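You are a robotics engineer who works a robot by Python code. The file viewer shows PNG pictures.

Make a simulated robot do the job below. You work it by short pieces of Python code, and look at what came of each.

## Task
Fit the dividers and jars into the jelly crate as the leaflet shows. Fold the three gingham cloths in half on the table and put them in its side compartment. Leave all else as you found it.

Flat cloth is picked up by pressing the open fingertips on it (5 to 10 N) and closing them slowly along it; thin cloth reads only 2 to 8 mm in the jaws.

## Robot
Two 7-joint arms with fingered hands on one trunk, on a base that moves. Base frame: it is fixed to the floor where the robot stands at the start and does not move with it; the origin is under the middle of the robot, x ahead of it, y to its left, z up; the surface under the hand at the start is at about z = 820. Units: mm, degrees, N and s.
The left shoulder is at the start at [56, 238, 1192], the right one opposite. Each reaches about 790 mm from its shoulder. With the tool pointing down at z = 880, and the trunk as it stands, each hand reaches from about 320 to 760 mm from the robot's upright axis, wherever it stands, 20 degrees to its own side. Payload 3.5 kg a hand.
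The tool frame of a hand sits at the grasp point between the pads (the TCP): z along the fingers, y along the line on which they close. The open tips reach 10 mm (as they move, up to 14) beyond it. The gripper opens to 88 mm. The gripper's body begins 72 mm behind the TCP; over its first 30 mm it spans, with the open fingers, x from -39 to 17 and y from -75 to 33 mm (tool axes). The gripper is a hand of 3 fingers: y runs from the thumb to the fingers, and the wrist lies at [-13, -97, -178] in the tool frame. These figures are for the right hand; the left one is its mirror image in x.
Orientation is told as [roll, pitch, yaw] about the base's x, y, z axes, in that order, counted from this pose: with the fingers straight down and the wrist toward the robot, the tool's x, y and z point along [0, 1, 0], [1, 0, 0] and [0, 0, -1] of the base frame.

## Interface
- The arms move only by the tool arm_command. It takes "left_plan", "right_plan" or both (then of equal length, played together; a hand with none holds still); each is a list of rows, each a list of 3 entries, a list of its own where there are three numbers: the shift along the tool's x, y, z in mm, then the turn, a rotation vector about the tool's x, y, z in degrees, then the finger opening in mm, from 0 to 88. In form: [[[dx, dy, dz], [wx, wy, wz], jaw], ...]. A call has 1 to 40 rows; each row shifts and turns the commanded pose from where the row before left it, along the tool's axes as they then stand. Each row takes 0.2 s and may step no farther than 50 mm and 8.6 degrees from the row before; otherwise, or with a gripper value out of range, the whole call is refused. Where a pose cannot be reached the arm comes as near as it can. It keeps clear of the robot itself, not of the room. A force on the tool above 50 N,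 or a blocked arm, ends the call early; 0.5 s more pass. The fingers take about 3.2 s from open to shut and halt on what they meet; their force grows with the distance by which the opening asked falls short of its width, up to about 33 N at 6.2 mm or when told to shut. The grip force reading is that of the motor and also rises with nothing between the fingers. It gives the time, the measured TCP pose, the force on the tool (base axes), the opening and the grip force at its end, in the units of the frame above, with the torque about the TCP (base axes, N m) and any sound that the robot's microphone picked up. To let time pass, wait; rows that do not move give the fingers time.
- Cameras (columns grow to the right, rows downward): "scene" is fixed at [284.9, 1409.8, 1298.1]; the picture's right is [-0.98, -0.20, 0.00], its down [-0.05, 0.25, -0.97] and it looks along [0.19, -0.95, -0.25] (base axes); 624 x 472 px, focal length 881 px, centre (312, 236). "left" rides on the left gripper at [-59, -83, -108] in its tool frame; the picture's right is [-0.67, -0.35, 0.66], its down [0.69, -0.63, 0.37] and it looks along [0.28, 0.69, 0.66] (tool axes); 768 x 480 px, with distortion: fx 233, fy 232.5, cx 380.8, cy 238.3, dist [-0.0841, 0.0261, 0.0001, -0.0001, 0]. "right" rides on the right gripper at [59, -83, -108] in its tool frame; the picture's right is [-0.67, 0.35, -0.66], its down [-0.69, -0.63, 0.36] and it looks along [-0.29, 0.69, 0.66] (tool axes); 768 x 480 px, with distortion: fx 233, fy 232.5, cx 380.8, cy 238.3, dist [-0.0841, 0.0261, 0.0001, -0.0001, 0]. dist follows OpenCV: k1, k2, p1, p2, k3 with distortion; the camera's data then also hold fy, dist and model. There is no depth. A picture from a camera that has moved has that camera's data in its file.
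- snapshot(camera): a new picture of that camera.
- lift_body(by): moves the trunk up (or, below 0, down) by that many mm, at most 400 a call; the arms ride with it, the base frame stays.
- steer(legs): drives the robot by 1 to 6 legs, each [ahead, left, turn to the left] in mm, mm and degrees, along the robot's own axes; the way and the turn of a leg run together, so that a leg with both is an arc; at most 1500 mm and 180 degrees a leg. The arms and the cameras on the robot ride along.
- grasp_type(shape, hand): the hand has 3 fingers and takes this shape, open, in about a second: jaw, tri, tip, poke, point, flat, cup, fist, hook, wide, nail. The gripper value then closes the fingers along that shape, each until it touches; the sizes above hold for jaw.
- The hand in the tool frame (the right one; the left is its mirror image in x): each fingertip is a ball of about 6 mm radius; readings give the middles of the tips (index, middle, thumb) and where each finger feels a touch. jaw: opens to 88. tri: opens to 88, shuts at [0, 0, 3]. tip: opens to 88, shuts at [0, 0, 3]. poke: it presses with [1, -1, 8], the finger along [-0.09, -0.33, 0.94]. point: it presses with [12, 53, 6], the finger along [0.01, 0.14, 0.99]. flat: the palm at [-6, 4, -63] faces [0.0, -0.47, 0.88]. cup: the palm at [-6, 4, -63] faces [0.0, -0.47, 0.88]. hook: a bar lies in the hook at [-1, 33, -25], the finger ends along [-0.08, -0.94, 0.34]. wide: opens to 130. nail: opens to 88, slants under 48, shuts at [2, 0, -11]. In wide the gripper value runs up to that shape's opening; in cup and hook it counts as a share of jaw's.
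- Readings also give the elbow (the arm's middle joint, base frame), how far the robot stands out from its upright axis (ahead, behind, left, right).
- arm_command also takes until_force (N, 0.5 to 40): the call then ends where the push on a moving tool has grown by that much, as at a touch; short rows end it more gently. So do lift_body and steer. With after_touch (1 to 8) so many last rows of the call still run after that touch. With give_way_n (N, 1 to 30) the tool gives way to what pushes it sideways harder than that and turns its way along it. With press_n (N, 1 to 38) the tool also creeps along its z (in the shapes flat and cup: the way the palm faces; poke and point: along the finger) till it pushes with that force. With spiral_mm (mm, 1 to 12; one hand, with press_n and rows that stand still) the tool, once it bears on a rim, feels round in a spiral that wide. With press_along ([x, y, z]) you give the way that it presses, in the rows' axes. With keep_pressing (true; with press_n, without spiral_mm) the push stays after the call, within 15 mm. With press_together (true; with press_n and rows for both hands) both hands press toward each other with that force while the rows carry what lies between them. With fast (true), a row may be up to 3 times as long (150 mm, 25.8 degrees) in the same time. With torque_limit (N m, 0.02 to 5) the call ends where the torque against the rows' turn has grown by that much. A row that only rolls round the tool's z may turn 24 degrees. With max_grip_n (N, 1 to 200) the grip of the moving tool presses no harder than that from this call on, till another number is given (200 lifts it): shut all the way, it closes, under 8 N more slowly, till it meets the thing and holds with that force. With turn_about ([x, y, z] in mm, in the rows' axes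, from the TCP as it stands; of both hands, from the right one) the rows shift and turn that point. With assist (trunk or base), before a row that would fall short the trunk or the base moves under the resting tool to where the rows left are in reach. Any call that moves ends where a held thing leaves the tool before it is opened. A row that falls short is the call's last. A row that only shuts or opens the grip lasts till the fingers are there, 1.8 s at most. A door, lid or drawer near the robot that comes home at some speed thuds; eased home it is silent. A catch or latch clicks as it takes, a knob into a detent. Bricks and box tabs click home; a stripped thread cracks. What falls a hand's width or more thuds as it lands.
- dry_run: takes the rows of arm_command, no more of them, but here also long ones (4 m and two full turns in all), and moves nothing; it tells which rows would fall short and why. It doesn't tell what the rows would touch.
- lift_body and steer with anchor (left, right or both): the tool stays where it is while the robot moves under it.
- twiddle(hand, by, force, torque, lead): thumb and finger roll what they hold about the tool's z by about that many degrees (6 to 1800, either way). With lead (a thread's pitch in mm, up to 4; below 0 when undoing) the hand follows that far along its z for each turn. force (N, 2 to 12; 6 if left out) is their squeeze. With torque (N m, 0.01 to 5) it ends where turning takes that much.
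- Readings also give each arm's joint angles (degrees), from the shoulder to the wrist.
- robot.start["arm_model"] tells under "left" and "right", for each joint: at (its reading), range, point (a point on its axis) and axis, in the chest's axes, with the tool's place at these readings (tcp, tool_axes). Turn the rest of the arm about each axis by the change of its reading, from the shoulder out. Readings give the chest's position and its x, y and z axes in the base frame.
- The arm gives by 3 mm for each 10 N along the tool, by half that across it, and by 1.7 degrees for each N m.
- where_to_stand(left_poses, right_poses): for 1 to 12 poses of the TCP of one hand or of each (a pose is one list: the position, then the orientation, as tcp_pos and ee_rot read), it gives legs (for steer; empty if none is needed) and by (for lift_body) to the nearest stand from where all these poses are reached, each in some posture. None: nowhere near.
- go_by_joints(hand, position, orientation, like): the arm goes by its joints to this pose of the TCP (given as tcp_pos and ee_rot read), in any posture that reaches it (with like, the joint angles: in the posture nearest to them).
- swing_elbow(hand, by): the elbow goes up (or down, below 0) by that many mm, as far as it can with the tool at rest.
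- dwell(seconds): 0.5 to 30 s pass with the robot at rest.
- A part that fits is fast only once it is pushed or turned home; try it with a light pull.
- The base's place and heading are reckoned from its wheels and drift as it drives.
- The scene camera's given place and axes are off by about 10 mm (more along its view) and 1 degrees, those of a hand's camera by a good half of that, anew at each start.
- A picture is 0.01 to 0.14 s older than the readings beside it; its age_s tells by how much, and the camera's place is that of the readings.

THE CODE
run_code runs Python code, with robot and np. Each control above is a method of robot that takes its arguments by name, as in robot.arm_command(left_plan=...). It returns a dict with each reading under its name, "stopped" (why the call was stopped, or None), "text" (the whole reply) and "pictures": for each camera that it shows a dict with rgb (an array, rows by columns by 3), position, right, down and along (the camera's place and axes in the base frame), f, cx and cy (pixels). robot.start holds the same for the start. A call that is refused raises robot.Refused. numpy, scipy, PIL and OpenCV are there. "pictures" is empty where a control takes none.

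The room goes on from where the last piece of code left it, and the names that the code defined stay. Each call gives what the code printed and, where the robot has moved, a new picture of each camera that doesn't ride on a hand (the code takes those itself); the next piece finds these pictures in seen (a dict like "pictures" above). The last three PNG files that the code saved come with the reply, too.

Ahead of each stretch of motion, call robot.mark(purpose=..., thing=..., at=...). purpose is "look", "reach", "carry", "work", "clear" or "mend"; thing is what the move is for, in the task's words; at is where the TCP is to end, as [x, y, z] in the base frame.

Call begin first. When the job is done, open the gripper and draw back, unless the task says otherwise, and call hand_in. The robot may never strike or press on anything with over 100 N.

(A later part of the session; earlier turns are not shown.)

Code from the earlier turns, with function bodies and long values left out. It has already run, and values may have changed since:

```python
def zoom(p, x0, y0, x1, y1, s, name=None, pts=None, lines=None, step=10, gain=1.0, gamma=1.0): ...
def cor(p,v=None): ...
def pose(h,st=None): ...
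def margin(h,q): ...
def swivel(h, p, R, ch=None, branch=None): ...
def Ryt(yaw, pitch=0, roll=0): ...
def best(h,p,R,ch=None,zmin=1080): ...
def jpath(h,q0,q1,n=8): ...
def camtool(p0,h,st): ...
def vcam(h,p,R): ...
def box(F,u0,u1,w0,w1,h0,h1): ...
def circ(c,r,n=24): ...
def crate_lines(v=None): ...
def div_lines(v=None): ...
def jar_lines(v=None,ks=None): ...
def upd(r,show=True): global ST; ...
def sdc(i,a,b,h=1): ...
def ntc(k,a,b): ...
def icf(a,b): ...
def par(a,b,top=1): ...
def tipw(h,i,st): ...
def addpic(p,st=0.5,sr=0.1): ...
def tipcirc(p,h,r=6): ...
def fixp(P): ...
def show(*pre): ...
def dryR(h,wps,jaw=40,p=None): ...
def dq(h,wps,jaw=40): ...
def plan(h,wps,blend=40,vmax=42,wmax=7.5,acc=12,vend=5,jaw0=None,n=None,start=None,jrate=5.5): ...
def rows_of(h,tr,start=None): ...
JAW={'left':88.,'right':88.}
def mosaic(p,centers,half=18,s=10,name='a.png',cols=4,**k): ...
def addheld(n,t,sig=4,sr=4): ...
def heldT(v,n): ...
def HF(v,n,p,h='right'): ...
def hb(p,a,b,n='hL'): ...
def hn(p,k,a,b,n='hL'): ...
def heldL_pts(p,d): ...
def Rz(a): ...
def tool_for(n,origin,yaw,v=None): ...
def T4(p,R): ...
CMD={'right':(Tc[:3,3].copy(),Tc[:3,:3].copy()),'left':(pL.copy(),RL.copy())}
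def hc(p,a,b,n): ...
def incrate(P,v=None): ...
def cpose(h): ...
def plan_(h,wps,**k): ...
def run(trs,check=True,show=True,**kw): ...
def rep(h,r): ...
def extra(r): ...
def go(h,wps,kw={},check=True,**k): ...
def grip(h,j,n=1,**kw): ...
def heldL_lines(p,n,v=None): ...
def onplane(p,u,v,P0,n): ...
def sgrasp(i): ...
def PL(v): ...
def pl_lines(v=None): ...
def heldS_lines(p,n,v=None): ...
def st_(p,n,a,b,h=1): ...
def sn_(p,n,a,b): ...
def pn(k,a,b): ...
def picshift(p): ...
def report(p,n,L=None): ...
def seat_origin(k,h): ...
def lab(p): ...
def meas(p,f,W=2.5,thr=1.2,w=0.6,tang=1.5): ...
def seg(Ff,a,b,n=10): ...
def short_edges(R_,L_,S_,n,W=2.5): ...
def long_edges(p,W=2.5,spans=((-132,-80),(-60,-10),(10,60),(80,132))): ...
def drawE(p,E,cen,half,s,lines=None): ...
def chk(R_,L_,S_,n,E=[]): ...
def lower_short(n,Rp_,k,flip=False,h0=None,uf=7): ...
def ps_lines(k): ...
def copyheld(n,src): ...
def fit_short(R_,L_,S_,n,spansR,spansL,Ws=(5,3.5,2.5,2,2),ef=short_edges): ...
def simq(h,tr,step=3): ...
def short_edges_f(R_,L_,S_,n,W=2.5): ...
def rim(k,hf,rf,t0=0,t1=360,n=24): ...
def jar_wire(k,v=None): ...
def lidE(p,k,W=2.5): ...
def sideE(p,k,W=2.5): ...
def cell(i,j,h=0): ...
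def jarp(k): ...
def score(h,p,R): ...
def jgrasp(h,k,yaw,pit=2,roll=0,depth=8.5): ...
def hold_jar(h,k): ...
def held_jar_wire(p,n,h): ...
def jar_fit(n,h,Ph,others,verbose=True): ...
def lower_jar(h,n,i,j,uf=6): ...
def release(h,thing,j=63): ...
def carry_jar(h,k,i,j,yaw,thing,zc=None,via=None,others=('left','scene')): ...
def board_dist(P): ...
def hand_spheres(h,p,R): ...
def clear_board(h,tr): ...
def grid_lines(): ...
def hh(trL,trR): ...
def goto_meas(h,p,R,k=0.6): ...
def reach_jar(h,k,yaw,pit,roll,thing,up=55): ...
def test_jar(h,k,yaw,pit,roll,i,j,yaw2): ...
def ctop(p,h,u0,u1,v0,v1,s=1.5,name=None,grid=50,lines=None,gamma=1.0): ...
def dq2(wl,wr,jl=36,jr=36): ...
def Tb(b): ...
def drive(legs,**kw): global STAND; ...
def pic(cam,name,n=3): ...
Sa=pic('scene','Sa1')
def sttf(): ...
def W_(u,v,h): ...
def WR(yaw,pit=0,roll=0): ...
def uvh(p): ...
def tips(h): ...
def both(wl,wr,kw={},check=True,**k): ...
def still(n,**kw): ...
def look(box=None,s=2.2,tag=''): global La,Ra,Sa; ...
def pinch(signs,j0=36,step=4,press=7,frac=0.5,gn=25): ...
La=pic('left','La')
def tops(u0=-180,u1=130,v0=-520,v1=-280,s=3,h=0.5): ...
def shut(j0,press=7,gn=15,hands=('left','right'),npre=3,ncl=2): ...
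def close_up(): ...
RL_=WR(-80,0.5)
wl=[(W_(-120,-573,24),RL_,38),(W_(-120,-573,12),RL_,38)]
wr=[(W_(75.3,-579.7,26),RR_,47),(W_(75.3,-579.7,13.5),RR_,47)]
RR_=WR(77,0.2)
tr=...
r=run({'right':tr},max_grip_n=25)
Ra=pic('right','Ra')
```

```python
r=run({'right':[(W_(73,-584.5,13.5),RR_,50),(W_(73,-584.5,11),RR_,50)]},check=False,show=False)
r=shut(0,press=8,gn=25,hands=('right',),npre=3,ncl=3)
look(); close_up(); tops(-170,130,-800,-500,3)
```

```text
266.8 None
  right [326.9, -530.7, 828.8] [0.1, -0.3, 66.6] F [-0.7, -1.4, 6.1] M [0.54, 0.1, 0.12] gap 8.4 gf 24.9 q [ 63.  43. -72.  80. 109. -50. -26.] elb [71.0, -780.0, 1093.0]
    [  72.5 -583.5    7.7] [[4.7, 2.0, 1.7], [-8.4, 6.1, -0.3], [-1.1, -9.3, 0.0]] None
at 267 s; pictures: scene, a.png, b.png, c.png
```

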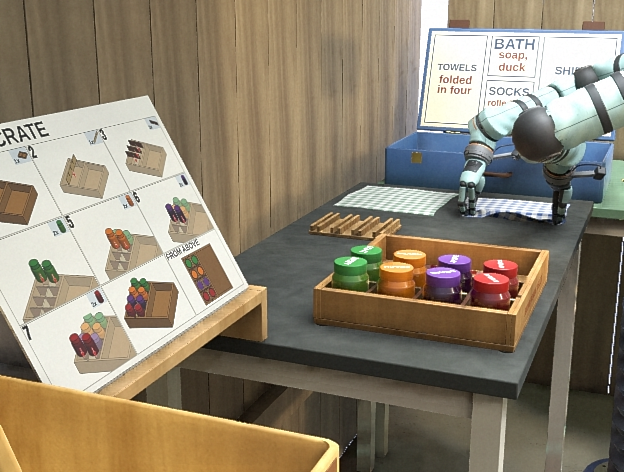

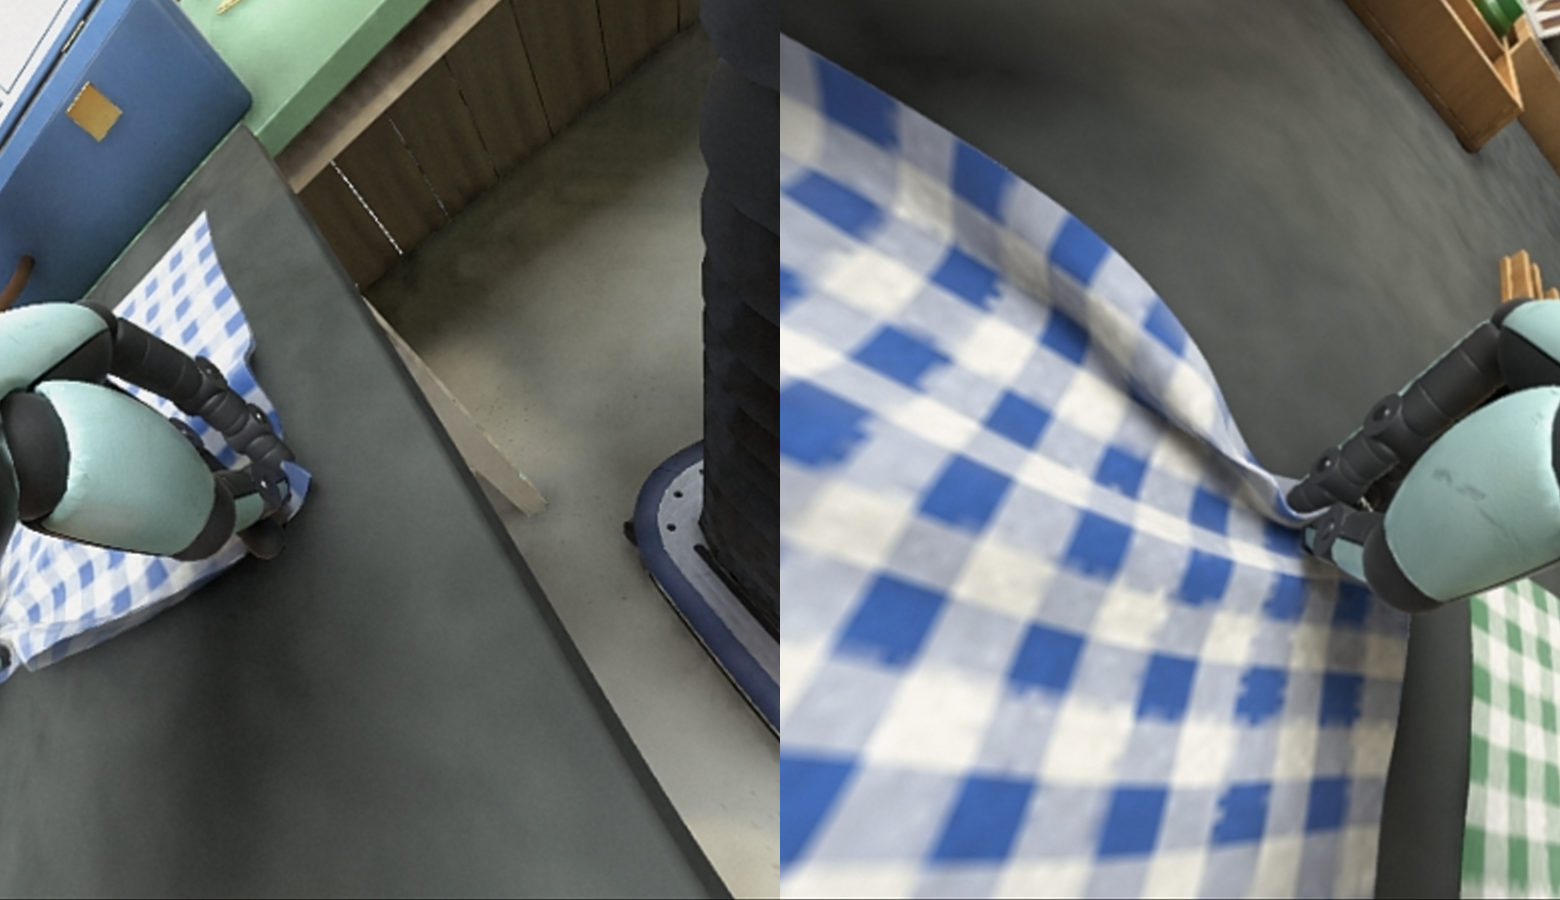

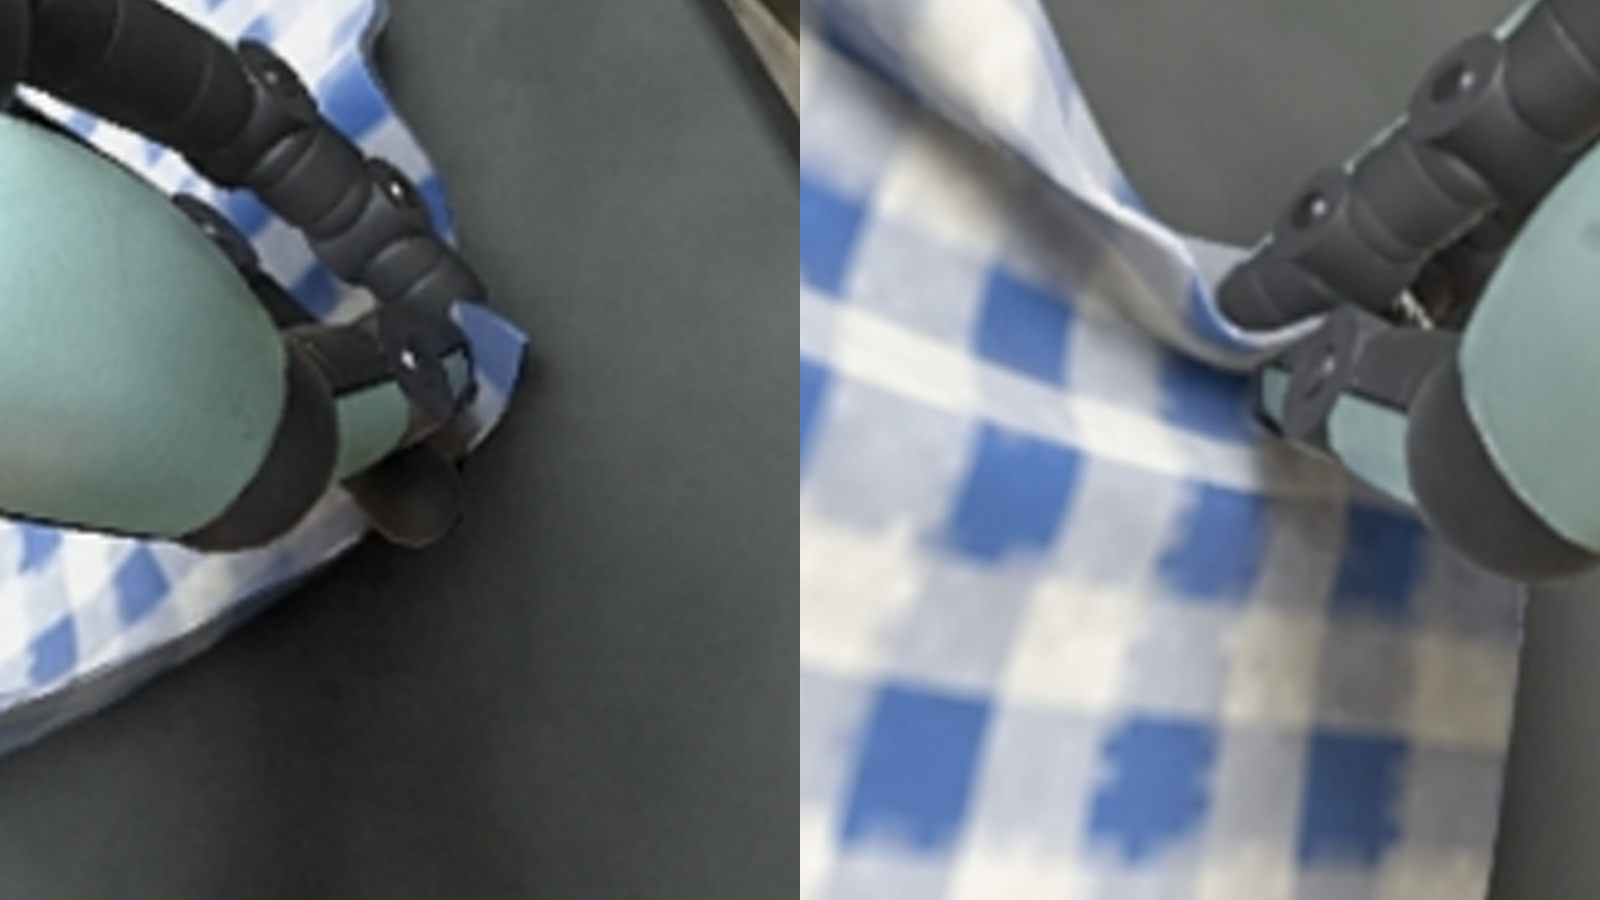

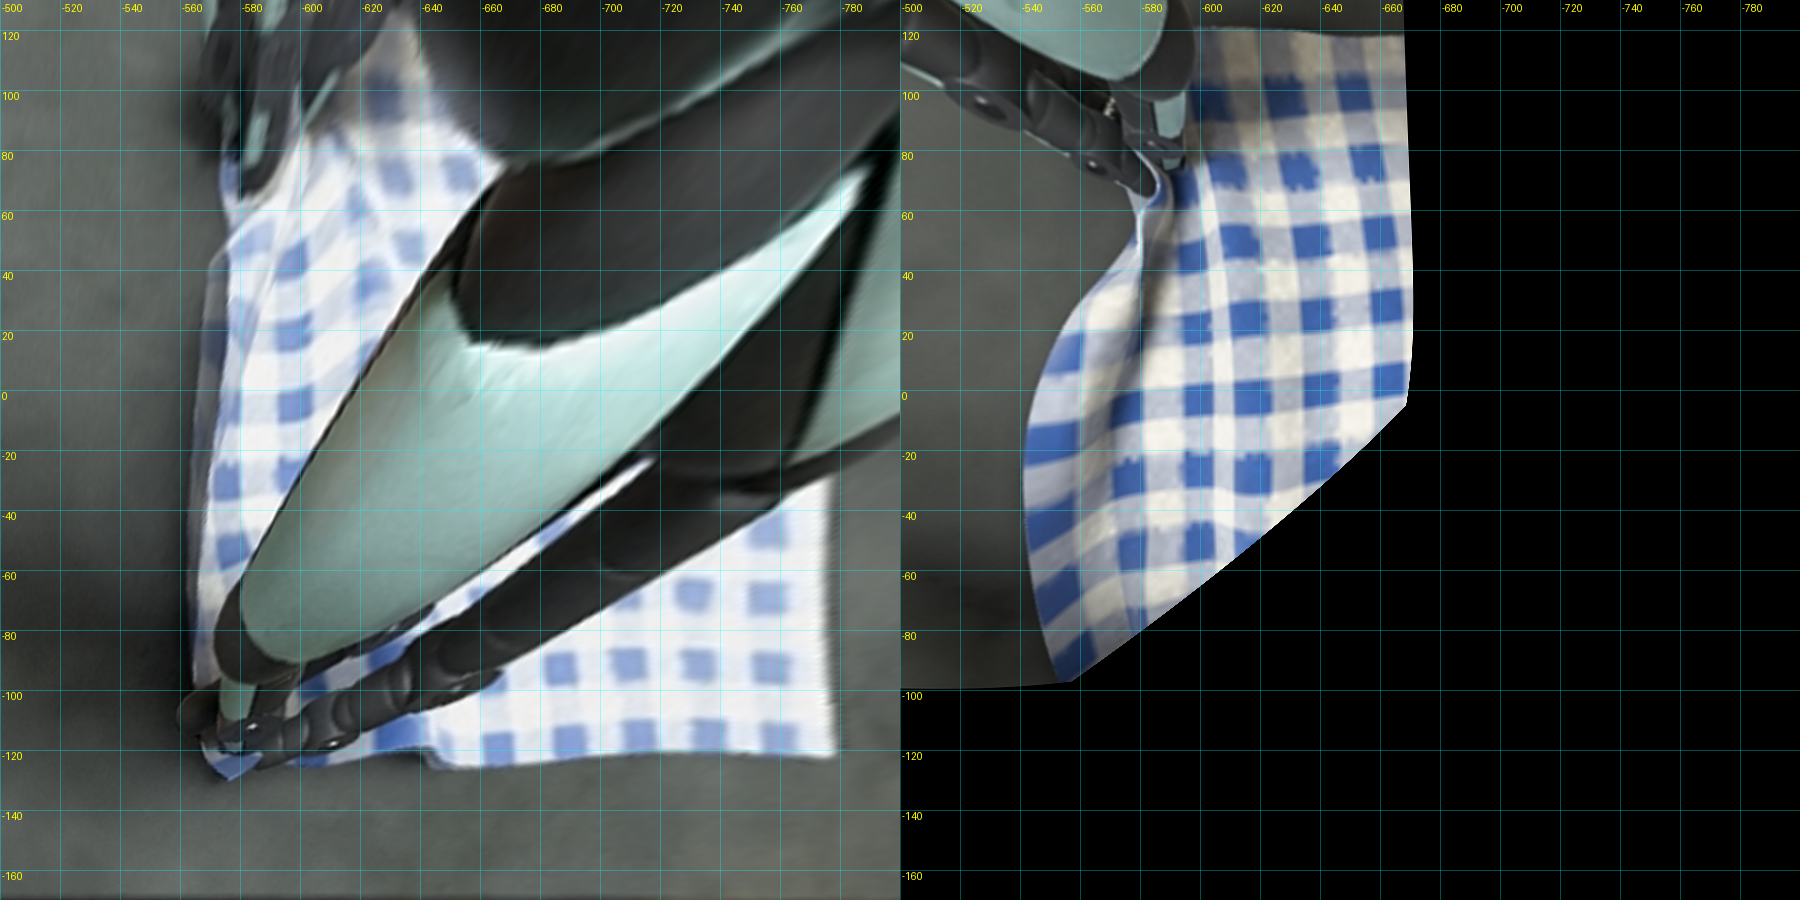

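```python
wl=[(W_(-119.5,-575,30),RL_,0),(W_(-116,-600,57),RL_,0),(W_(-112,-645,74),WR(-80,-2),0)]
wr=[(W_(73,-586,27),RR_,0),(W_(74,-604,49),RR_,0),(W_(75,-640,64),RR_,0)]
robot.mark(purpose='work',thing='blue gingham cloth',at=wl[-1][0].round().tolist())
r=both(wl,wr,blend=15,vmax=18,acc=4)
for h in ('left','right'): print(r[h+'_fingertips'])
look(); tops(-170,140,-820,-560,3)
```

```text
t 270.2 stopped: None 8 rows
  left [134.4, -557.4, 894.9] [0.2, 1.9, -90.4] F [-1.1, 1.9, 1.9] M [-0.37, -0.19, 0.07] gap 0.6 gf 15.4 q [ 79.  19. -83. 104.  73. -60.  43.] elb [222.0, -191.0, 1119.0]
    err [ 0.1  0.9 -0.3] [-0.1 -0.2 -0.2]
  right [319.8, -587.9, 881.9] [-0.2, 0.1, 67.1] F [1.3, -1.4, -0.5] M [0.34, 0.14, 0.09] gap 0.0 gf 25.6 q [ 64.  54. -68.  87. 117. -57. -28.] elb [47.0, -820.0, 1126.0]
    err [ 0.6 -1.3 -3.3] [-0.3 -0.1  0.3]
  uvh [-112.2 -644.    73.8] [  75.7 -641.1   60.8]
[[-6.0, 12.7, 1.4], [7.9, -7.3, -0.1], [-1.7, 6.2, -1.7]]
[[5.2, -3.5, 1.1], [-7.2, 5.4, 3.3], [-4.4, -6.3, 1.0]]
at 270 s; pictures: scene, a.png, b.png, c.png
```

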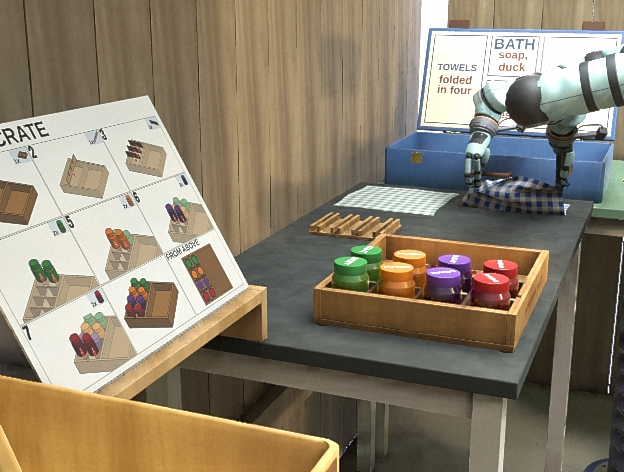

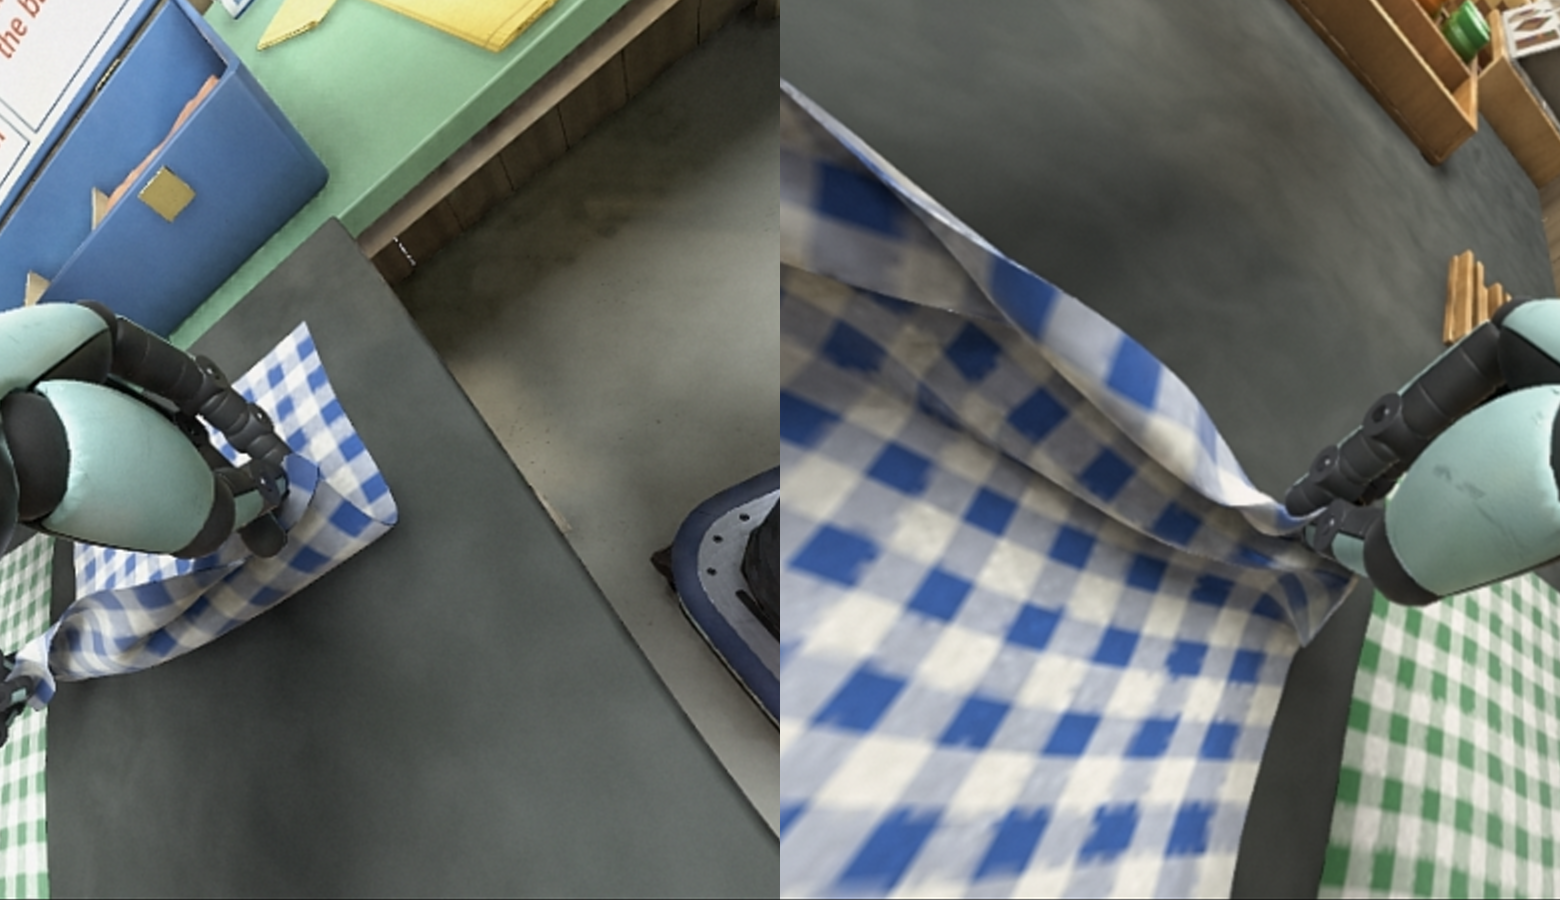

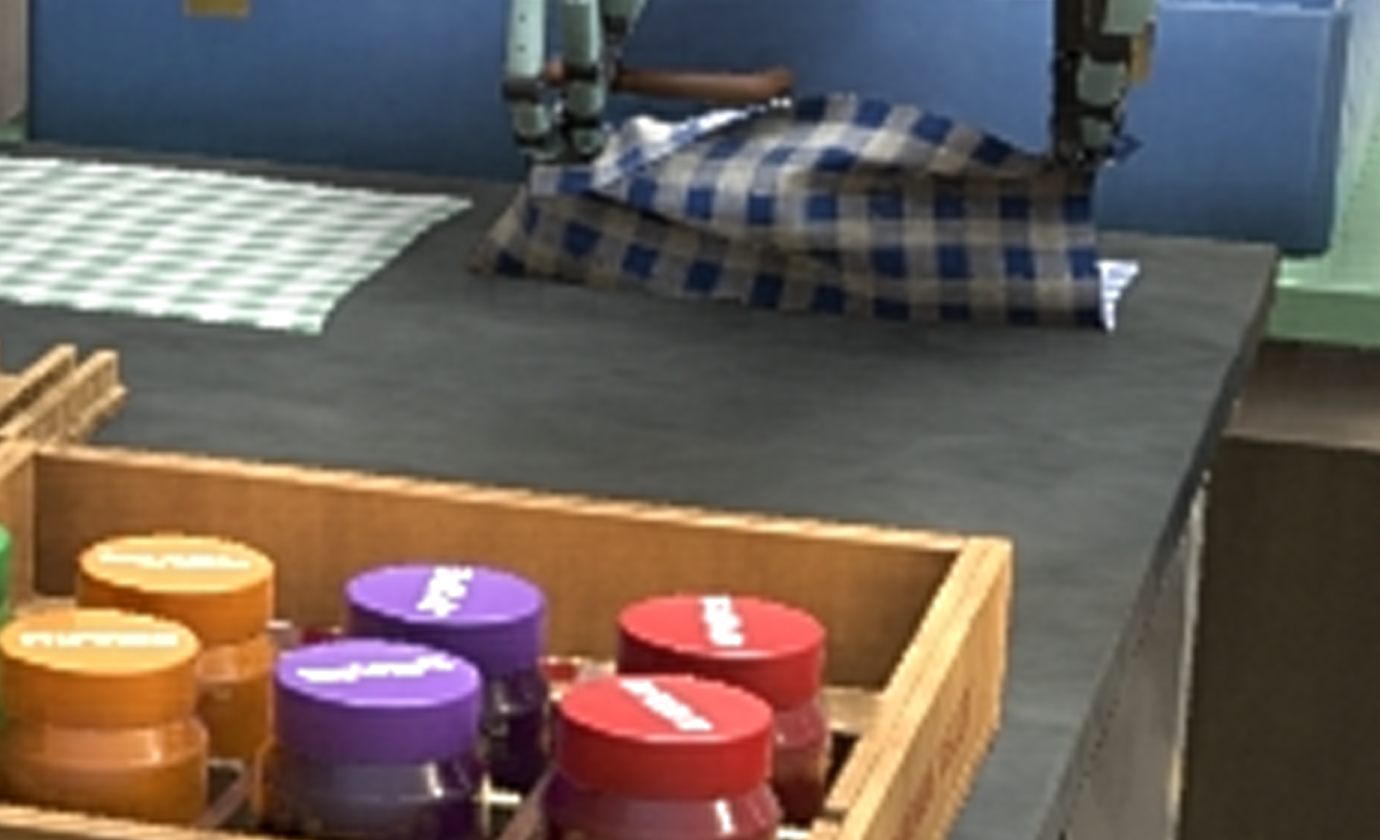

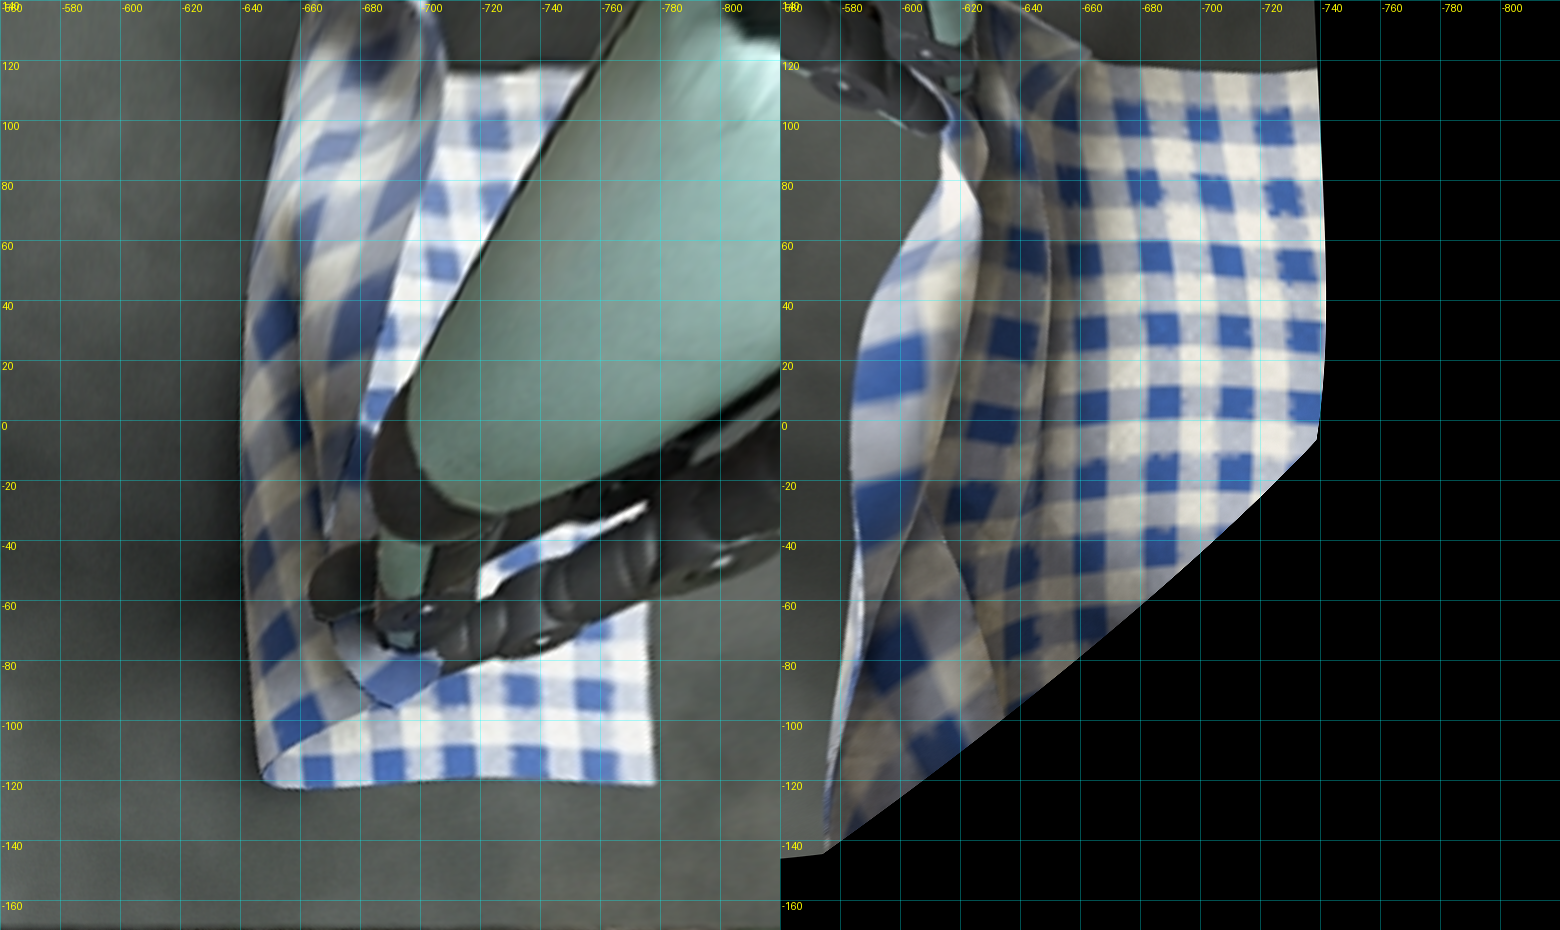

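```python
wl=[(W_(-110,-678,74),WR(-80,-4),0),(W_(-108,-718,55),WR(-80,-8),0),(W_(-107,-742,22),WR(-80,-11),0)]
wr=[(W_(78,-667,63),WR(77,2),0),(W_(81,-698,49),WR(77,4),0),(W_(83,-718,25),WR(77,6),0)]
robot.mark(purpose='work',thing='blue gingham cloth',at=wl[-1][0].round().tolist())
r=both(wl,wr,blend=15,vmax=18,acc=4)
look(); tops(-170,140,-820,-560,3)
```

```text
t 272.6 stopped: None 9 rows
  left [122.8, -653.0, 842.8] [-0.1, 11.2, -90.5] F [-1.8, 0.1, 1.8] M [-0.1, -0.2, 0.37] gap 0.6 gf 15.0 q [ 85.  -7. -88.  67.  87. -58.  31.] elb [164.0, -315.0, 1117.0]
    err [ 0.8  1.6 -0.4] [ 0.2  0.1 -0.2]
  right [313.6, -665.6, 843.5] [-0.1, -5.8, 67.1] F [0.5, 1.5, 0.9] M [-0.23, 0.09, 0.02] gap 0.0 gf 24.8 q [ 52.  56. -58.  77. 130. -60. -51.] elb [9.0, -837.0, 1093.0]
    err [ 0.4 -0.8 -2.7] [-0.2 -0.   0.3]
  uvh [-106.6 -740.2   21.7] [  83.4 -718.7   22.4]
at 273 s; pictures: scene, a.png, b.png, c.png
```

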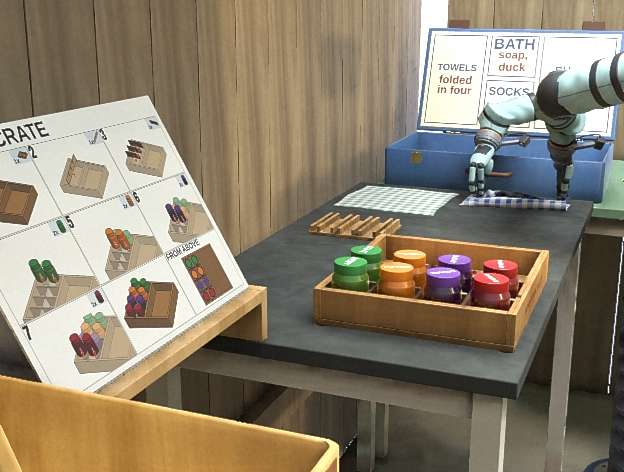

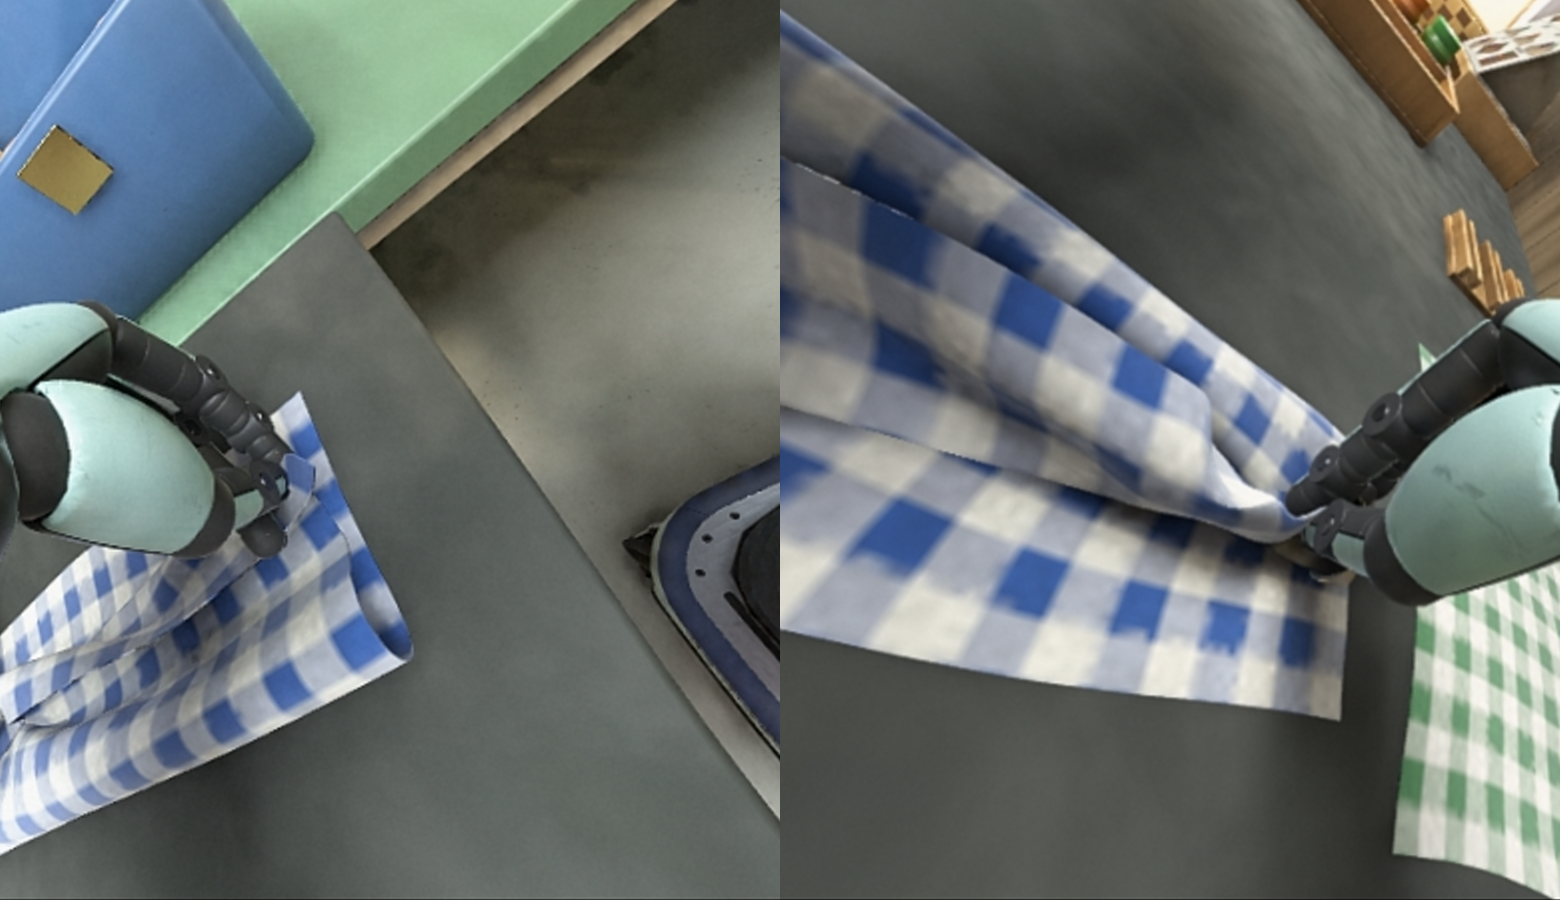

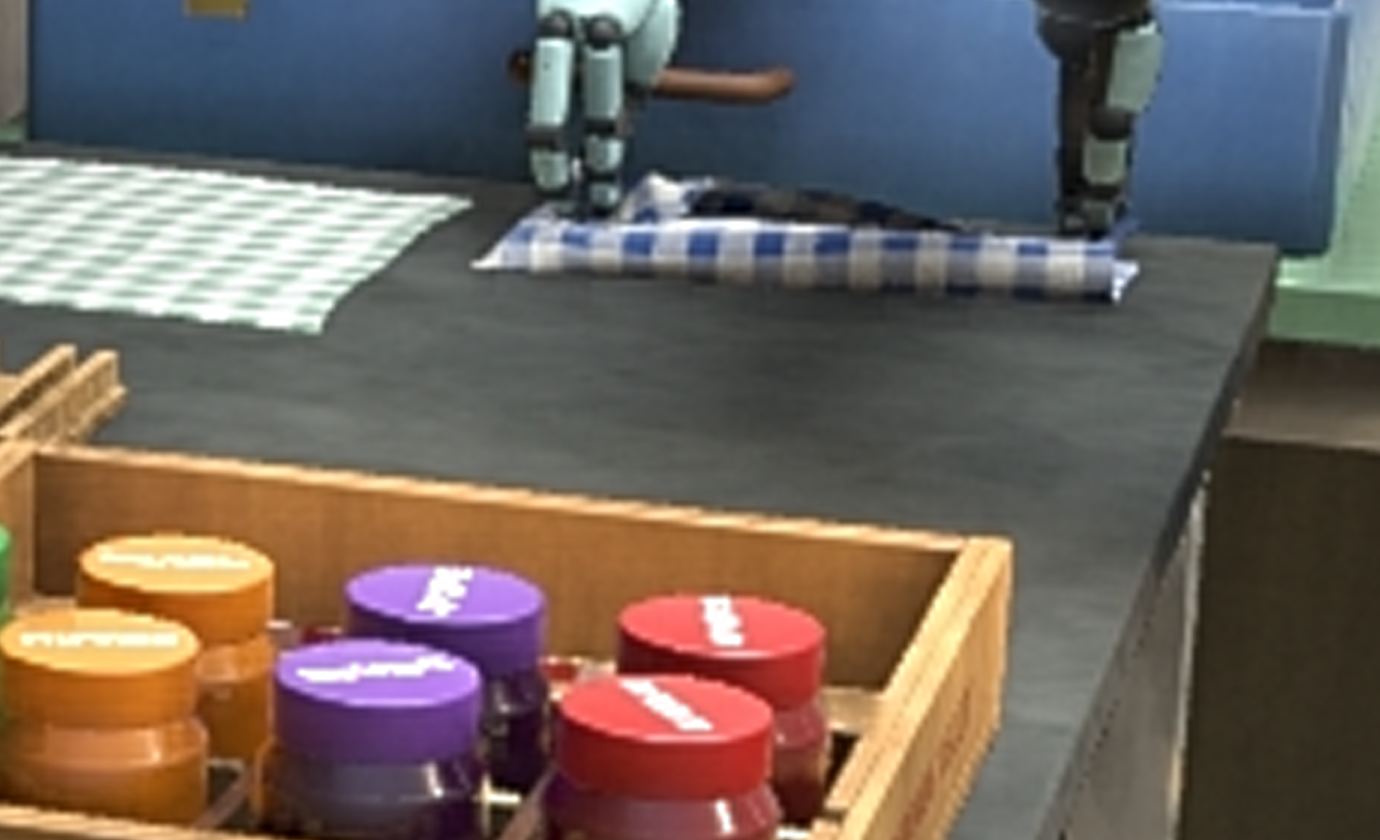

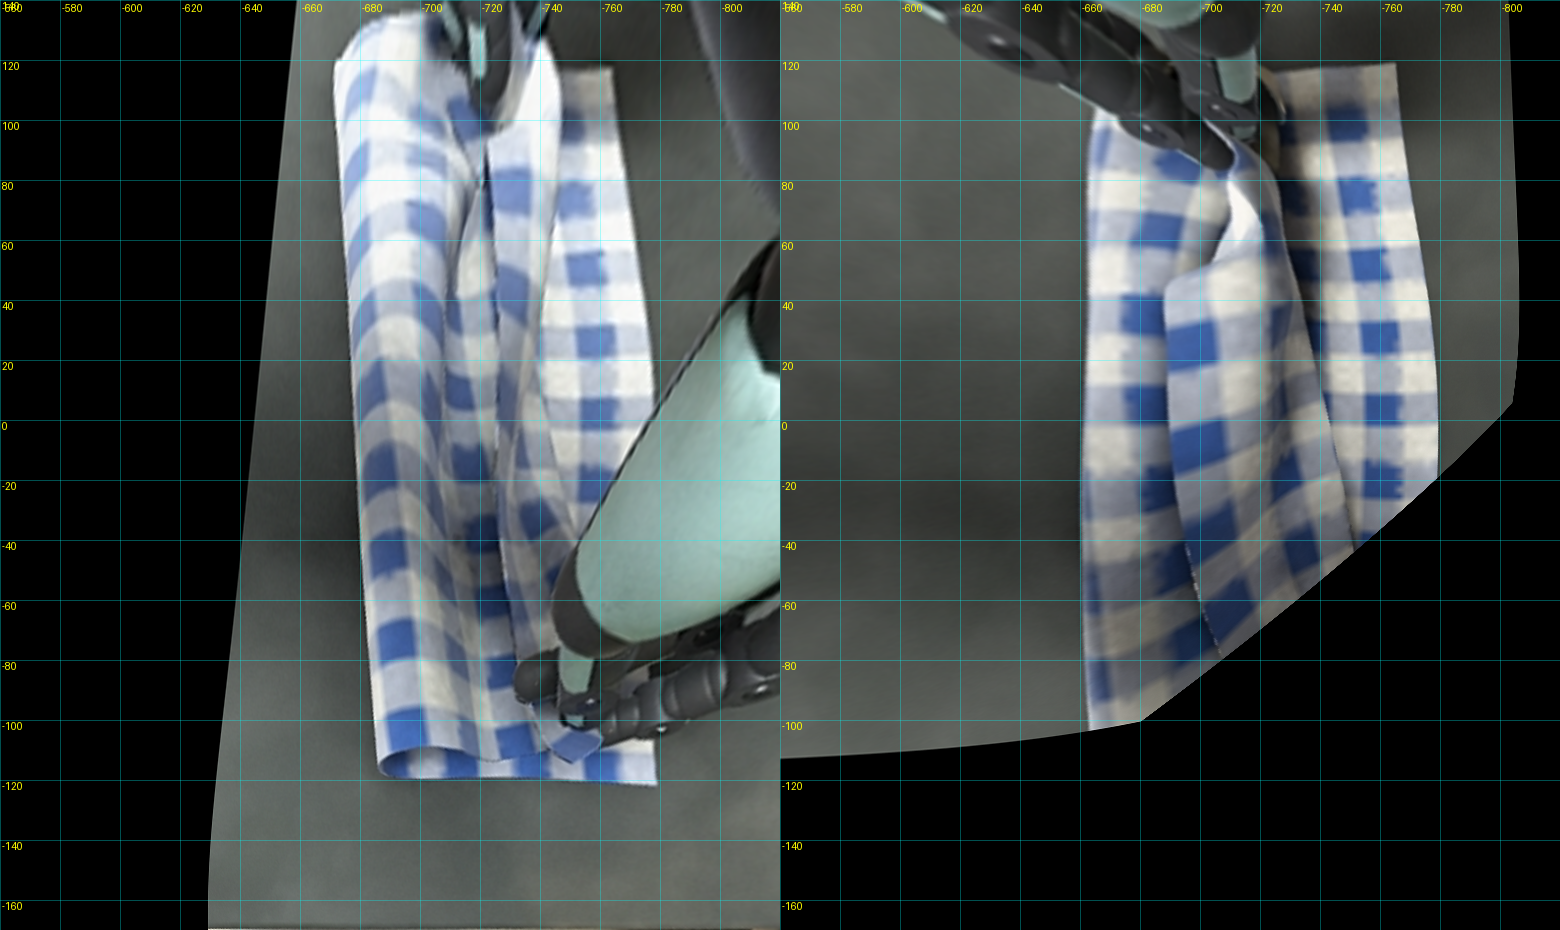

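```python
zoom(La,330,200,480,400,6,'a.png',step=0,gamma=0.8); zoom(Ra,0,30,420,430,3,'b.png',step=0,gamma=0.8); zoom(Sa,440,170,590,230,10,'c.png',step=0,gamma=0.8)
print(incrate(cor(La)['position']),incrate(cor(Ra)['position']))
```

```text
[-169.4 -691.6  139.4] [  13.6 -790.8  115.4]
at 273 s; pictures: a.png, b.png, c.png
```

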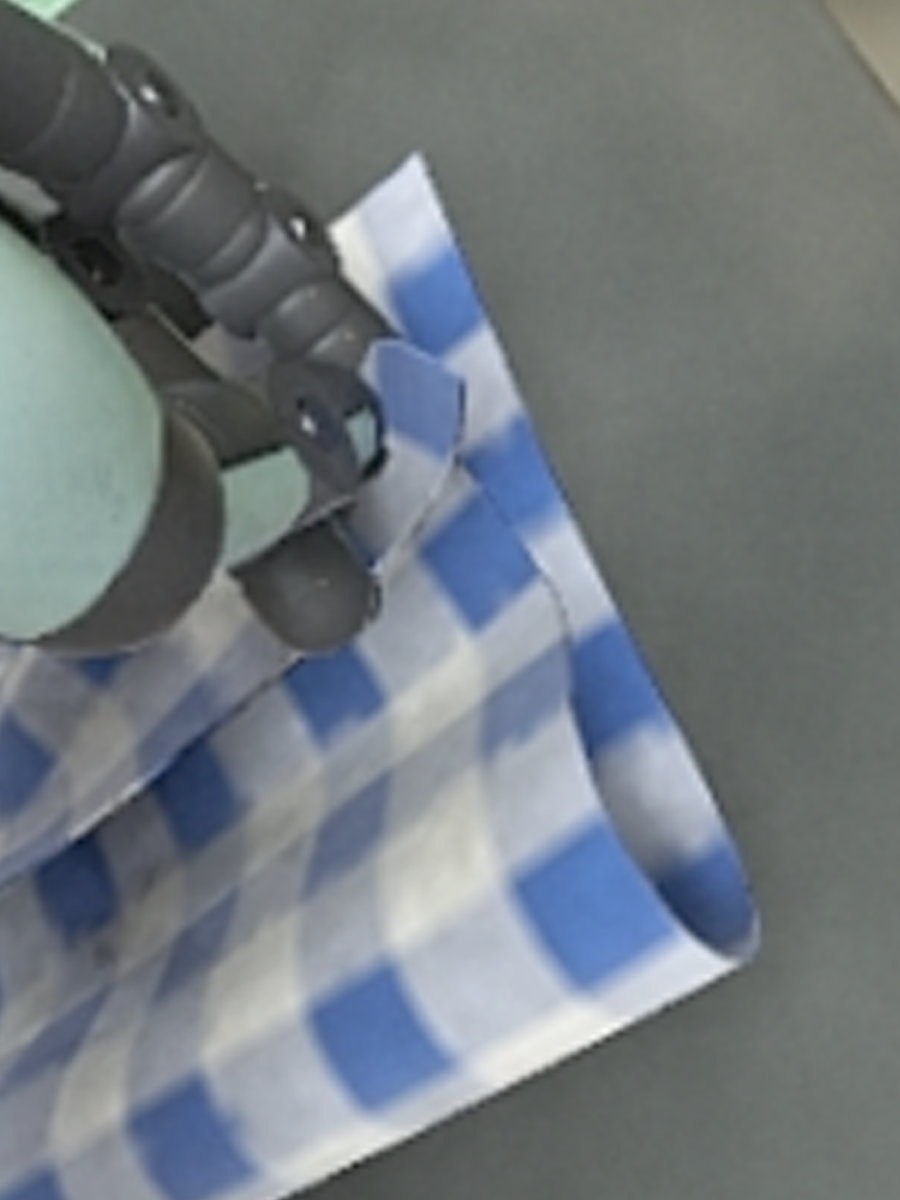

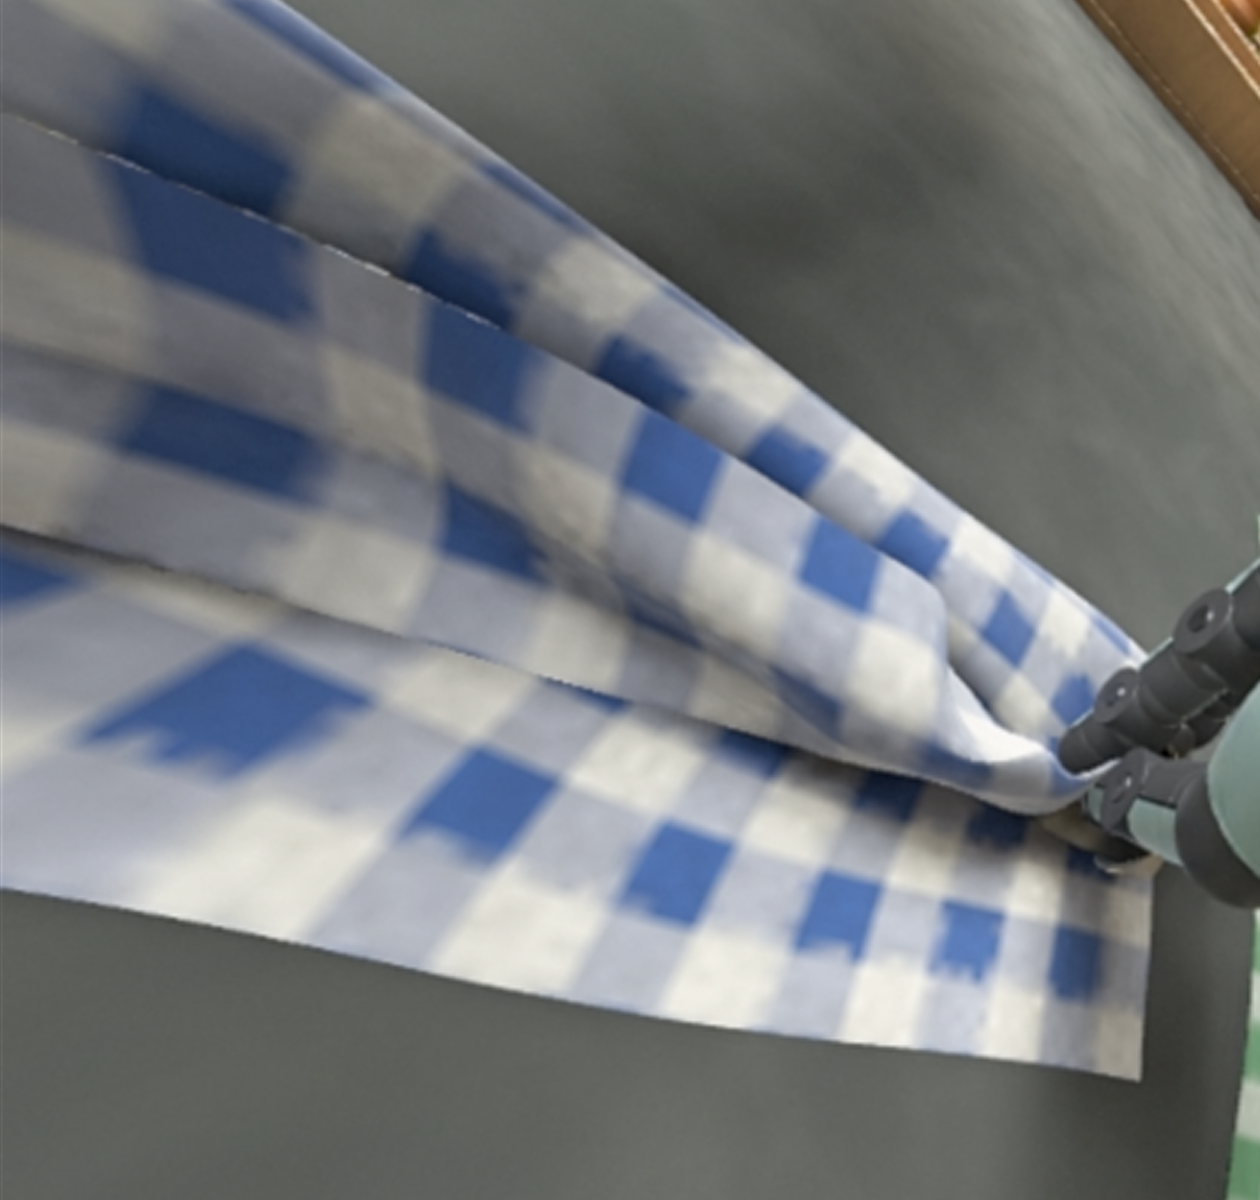

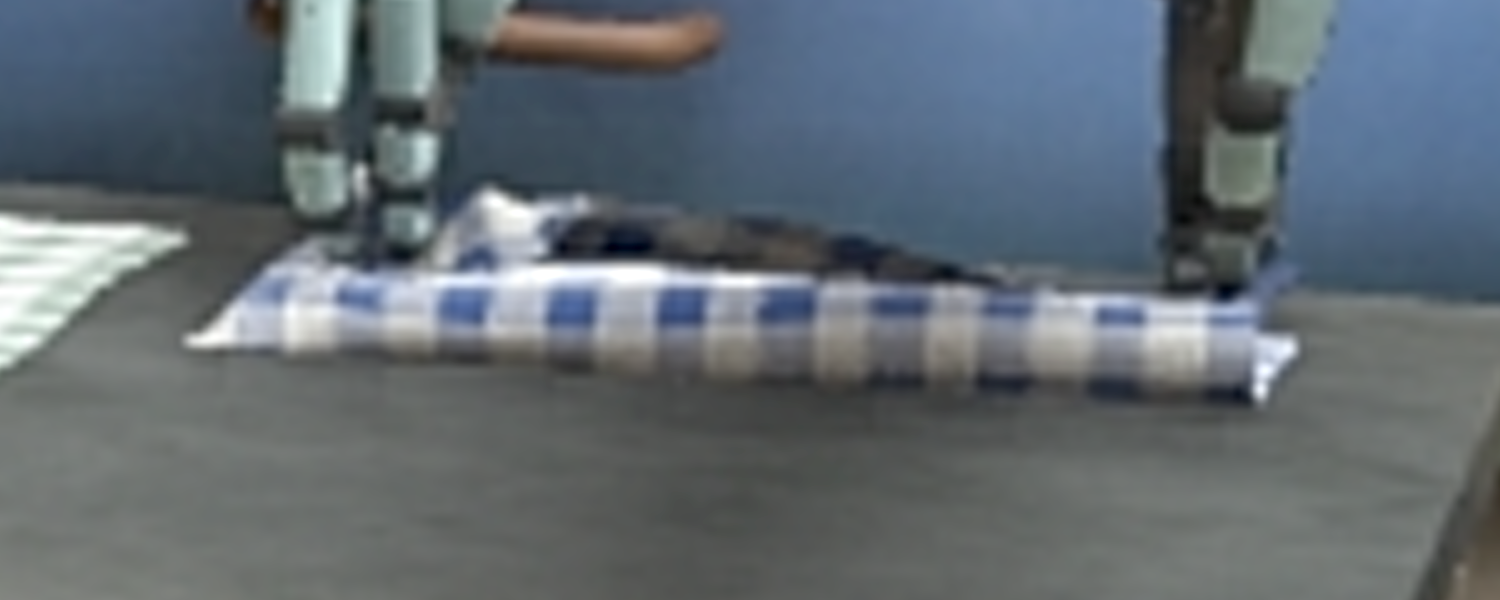

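```python
RLa,RRa=WR(-80,-11),WR(77,6)
wl=[(W_(-108,-734,40),RLa,0),(W_(-110,-719,40),RLa,0),(W_(-110,-717,29),RLa,0)]
wr=[(W_(84,-710,42),RRa,0),(W_(85,-696,42),RRa,0),(W_(85,-694,31),RRa,0)]
robot.mark(purpose='work',thing='blue gingham cloth',at=wl[-1][0].round().tolist())
r=both(wl,wr,blend=10,vmax=12,acc=4)
look(); tops(-170,140,-820,-560,3); zoom(La,330,200,480,400,6,'b.png',step=0,gamma=0.8)
```

```text
t 274.2 stopped: None 5 rows
  left [123.6, -628.1, 850.7] [0.0, 11.2, -90.5] F [-1.5, 0.0, 2.3] M [0.04, -0.38, 0.32] gap 0.6 gf 15.4 q [ 85.  -1. -88.  76.  85. -59.  36.] elb [183.0, -293.0, 1124.0]
    err [0.1 1.4 0.5] [ 0.2 -0.  -0.3]
  right [320.1, -642.7, 848.9] [0.0, -5.8, 67.1] F [0.8, 0.8, 2.2] M [-0.27, 0.1, 0.21] gap 0.0 gf 25.0 q [ 55.  55. -61.  78. 128. -58. -48.] elb [20.0, -831.0, 1097.0]
    err [ 0.6 -1.2 -3.3] [-0.2  0.1  0.3]
  uvh [-110.3 -715.5   29.6] [  85.7 -695.    27.8]
at 274 s; pictures: scene, a.png, c.png, b.png
```

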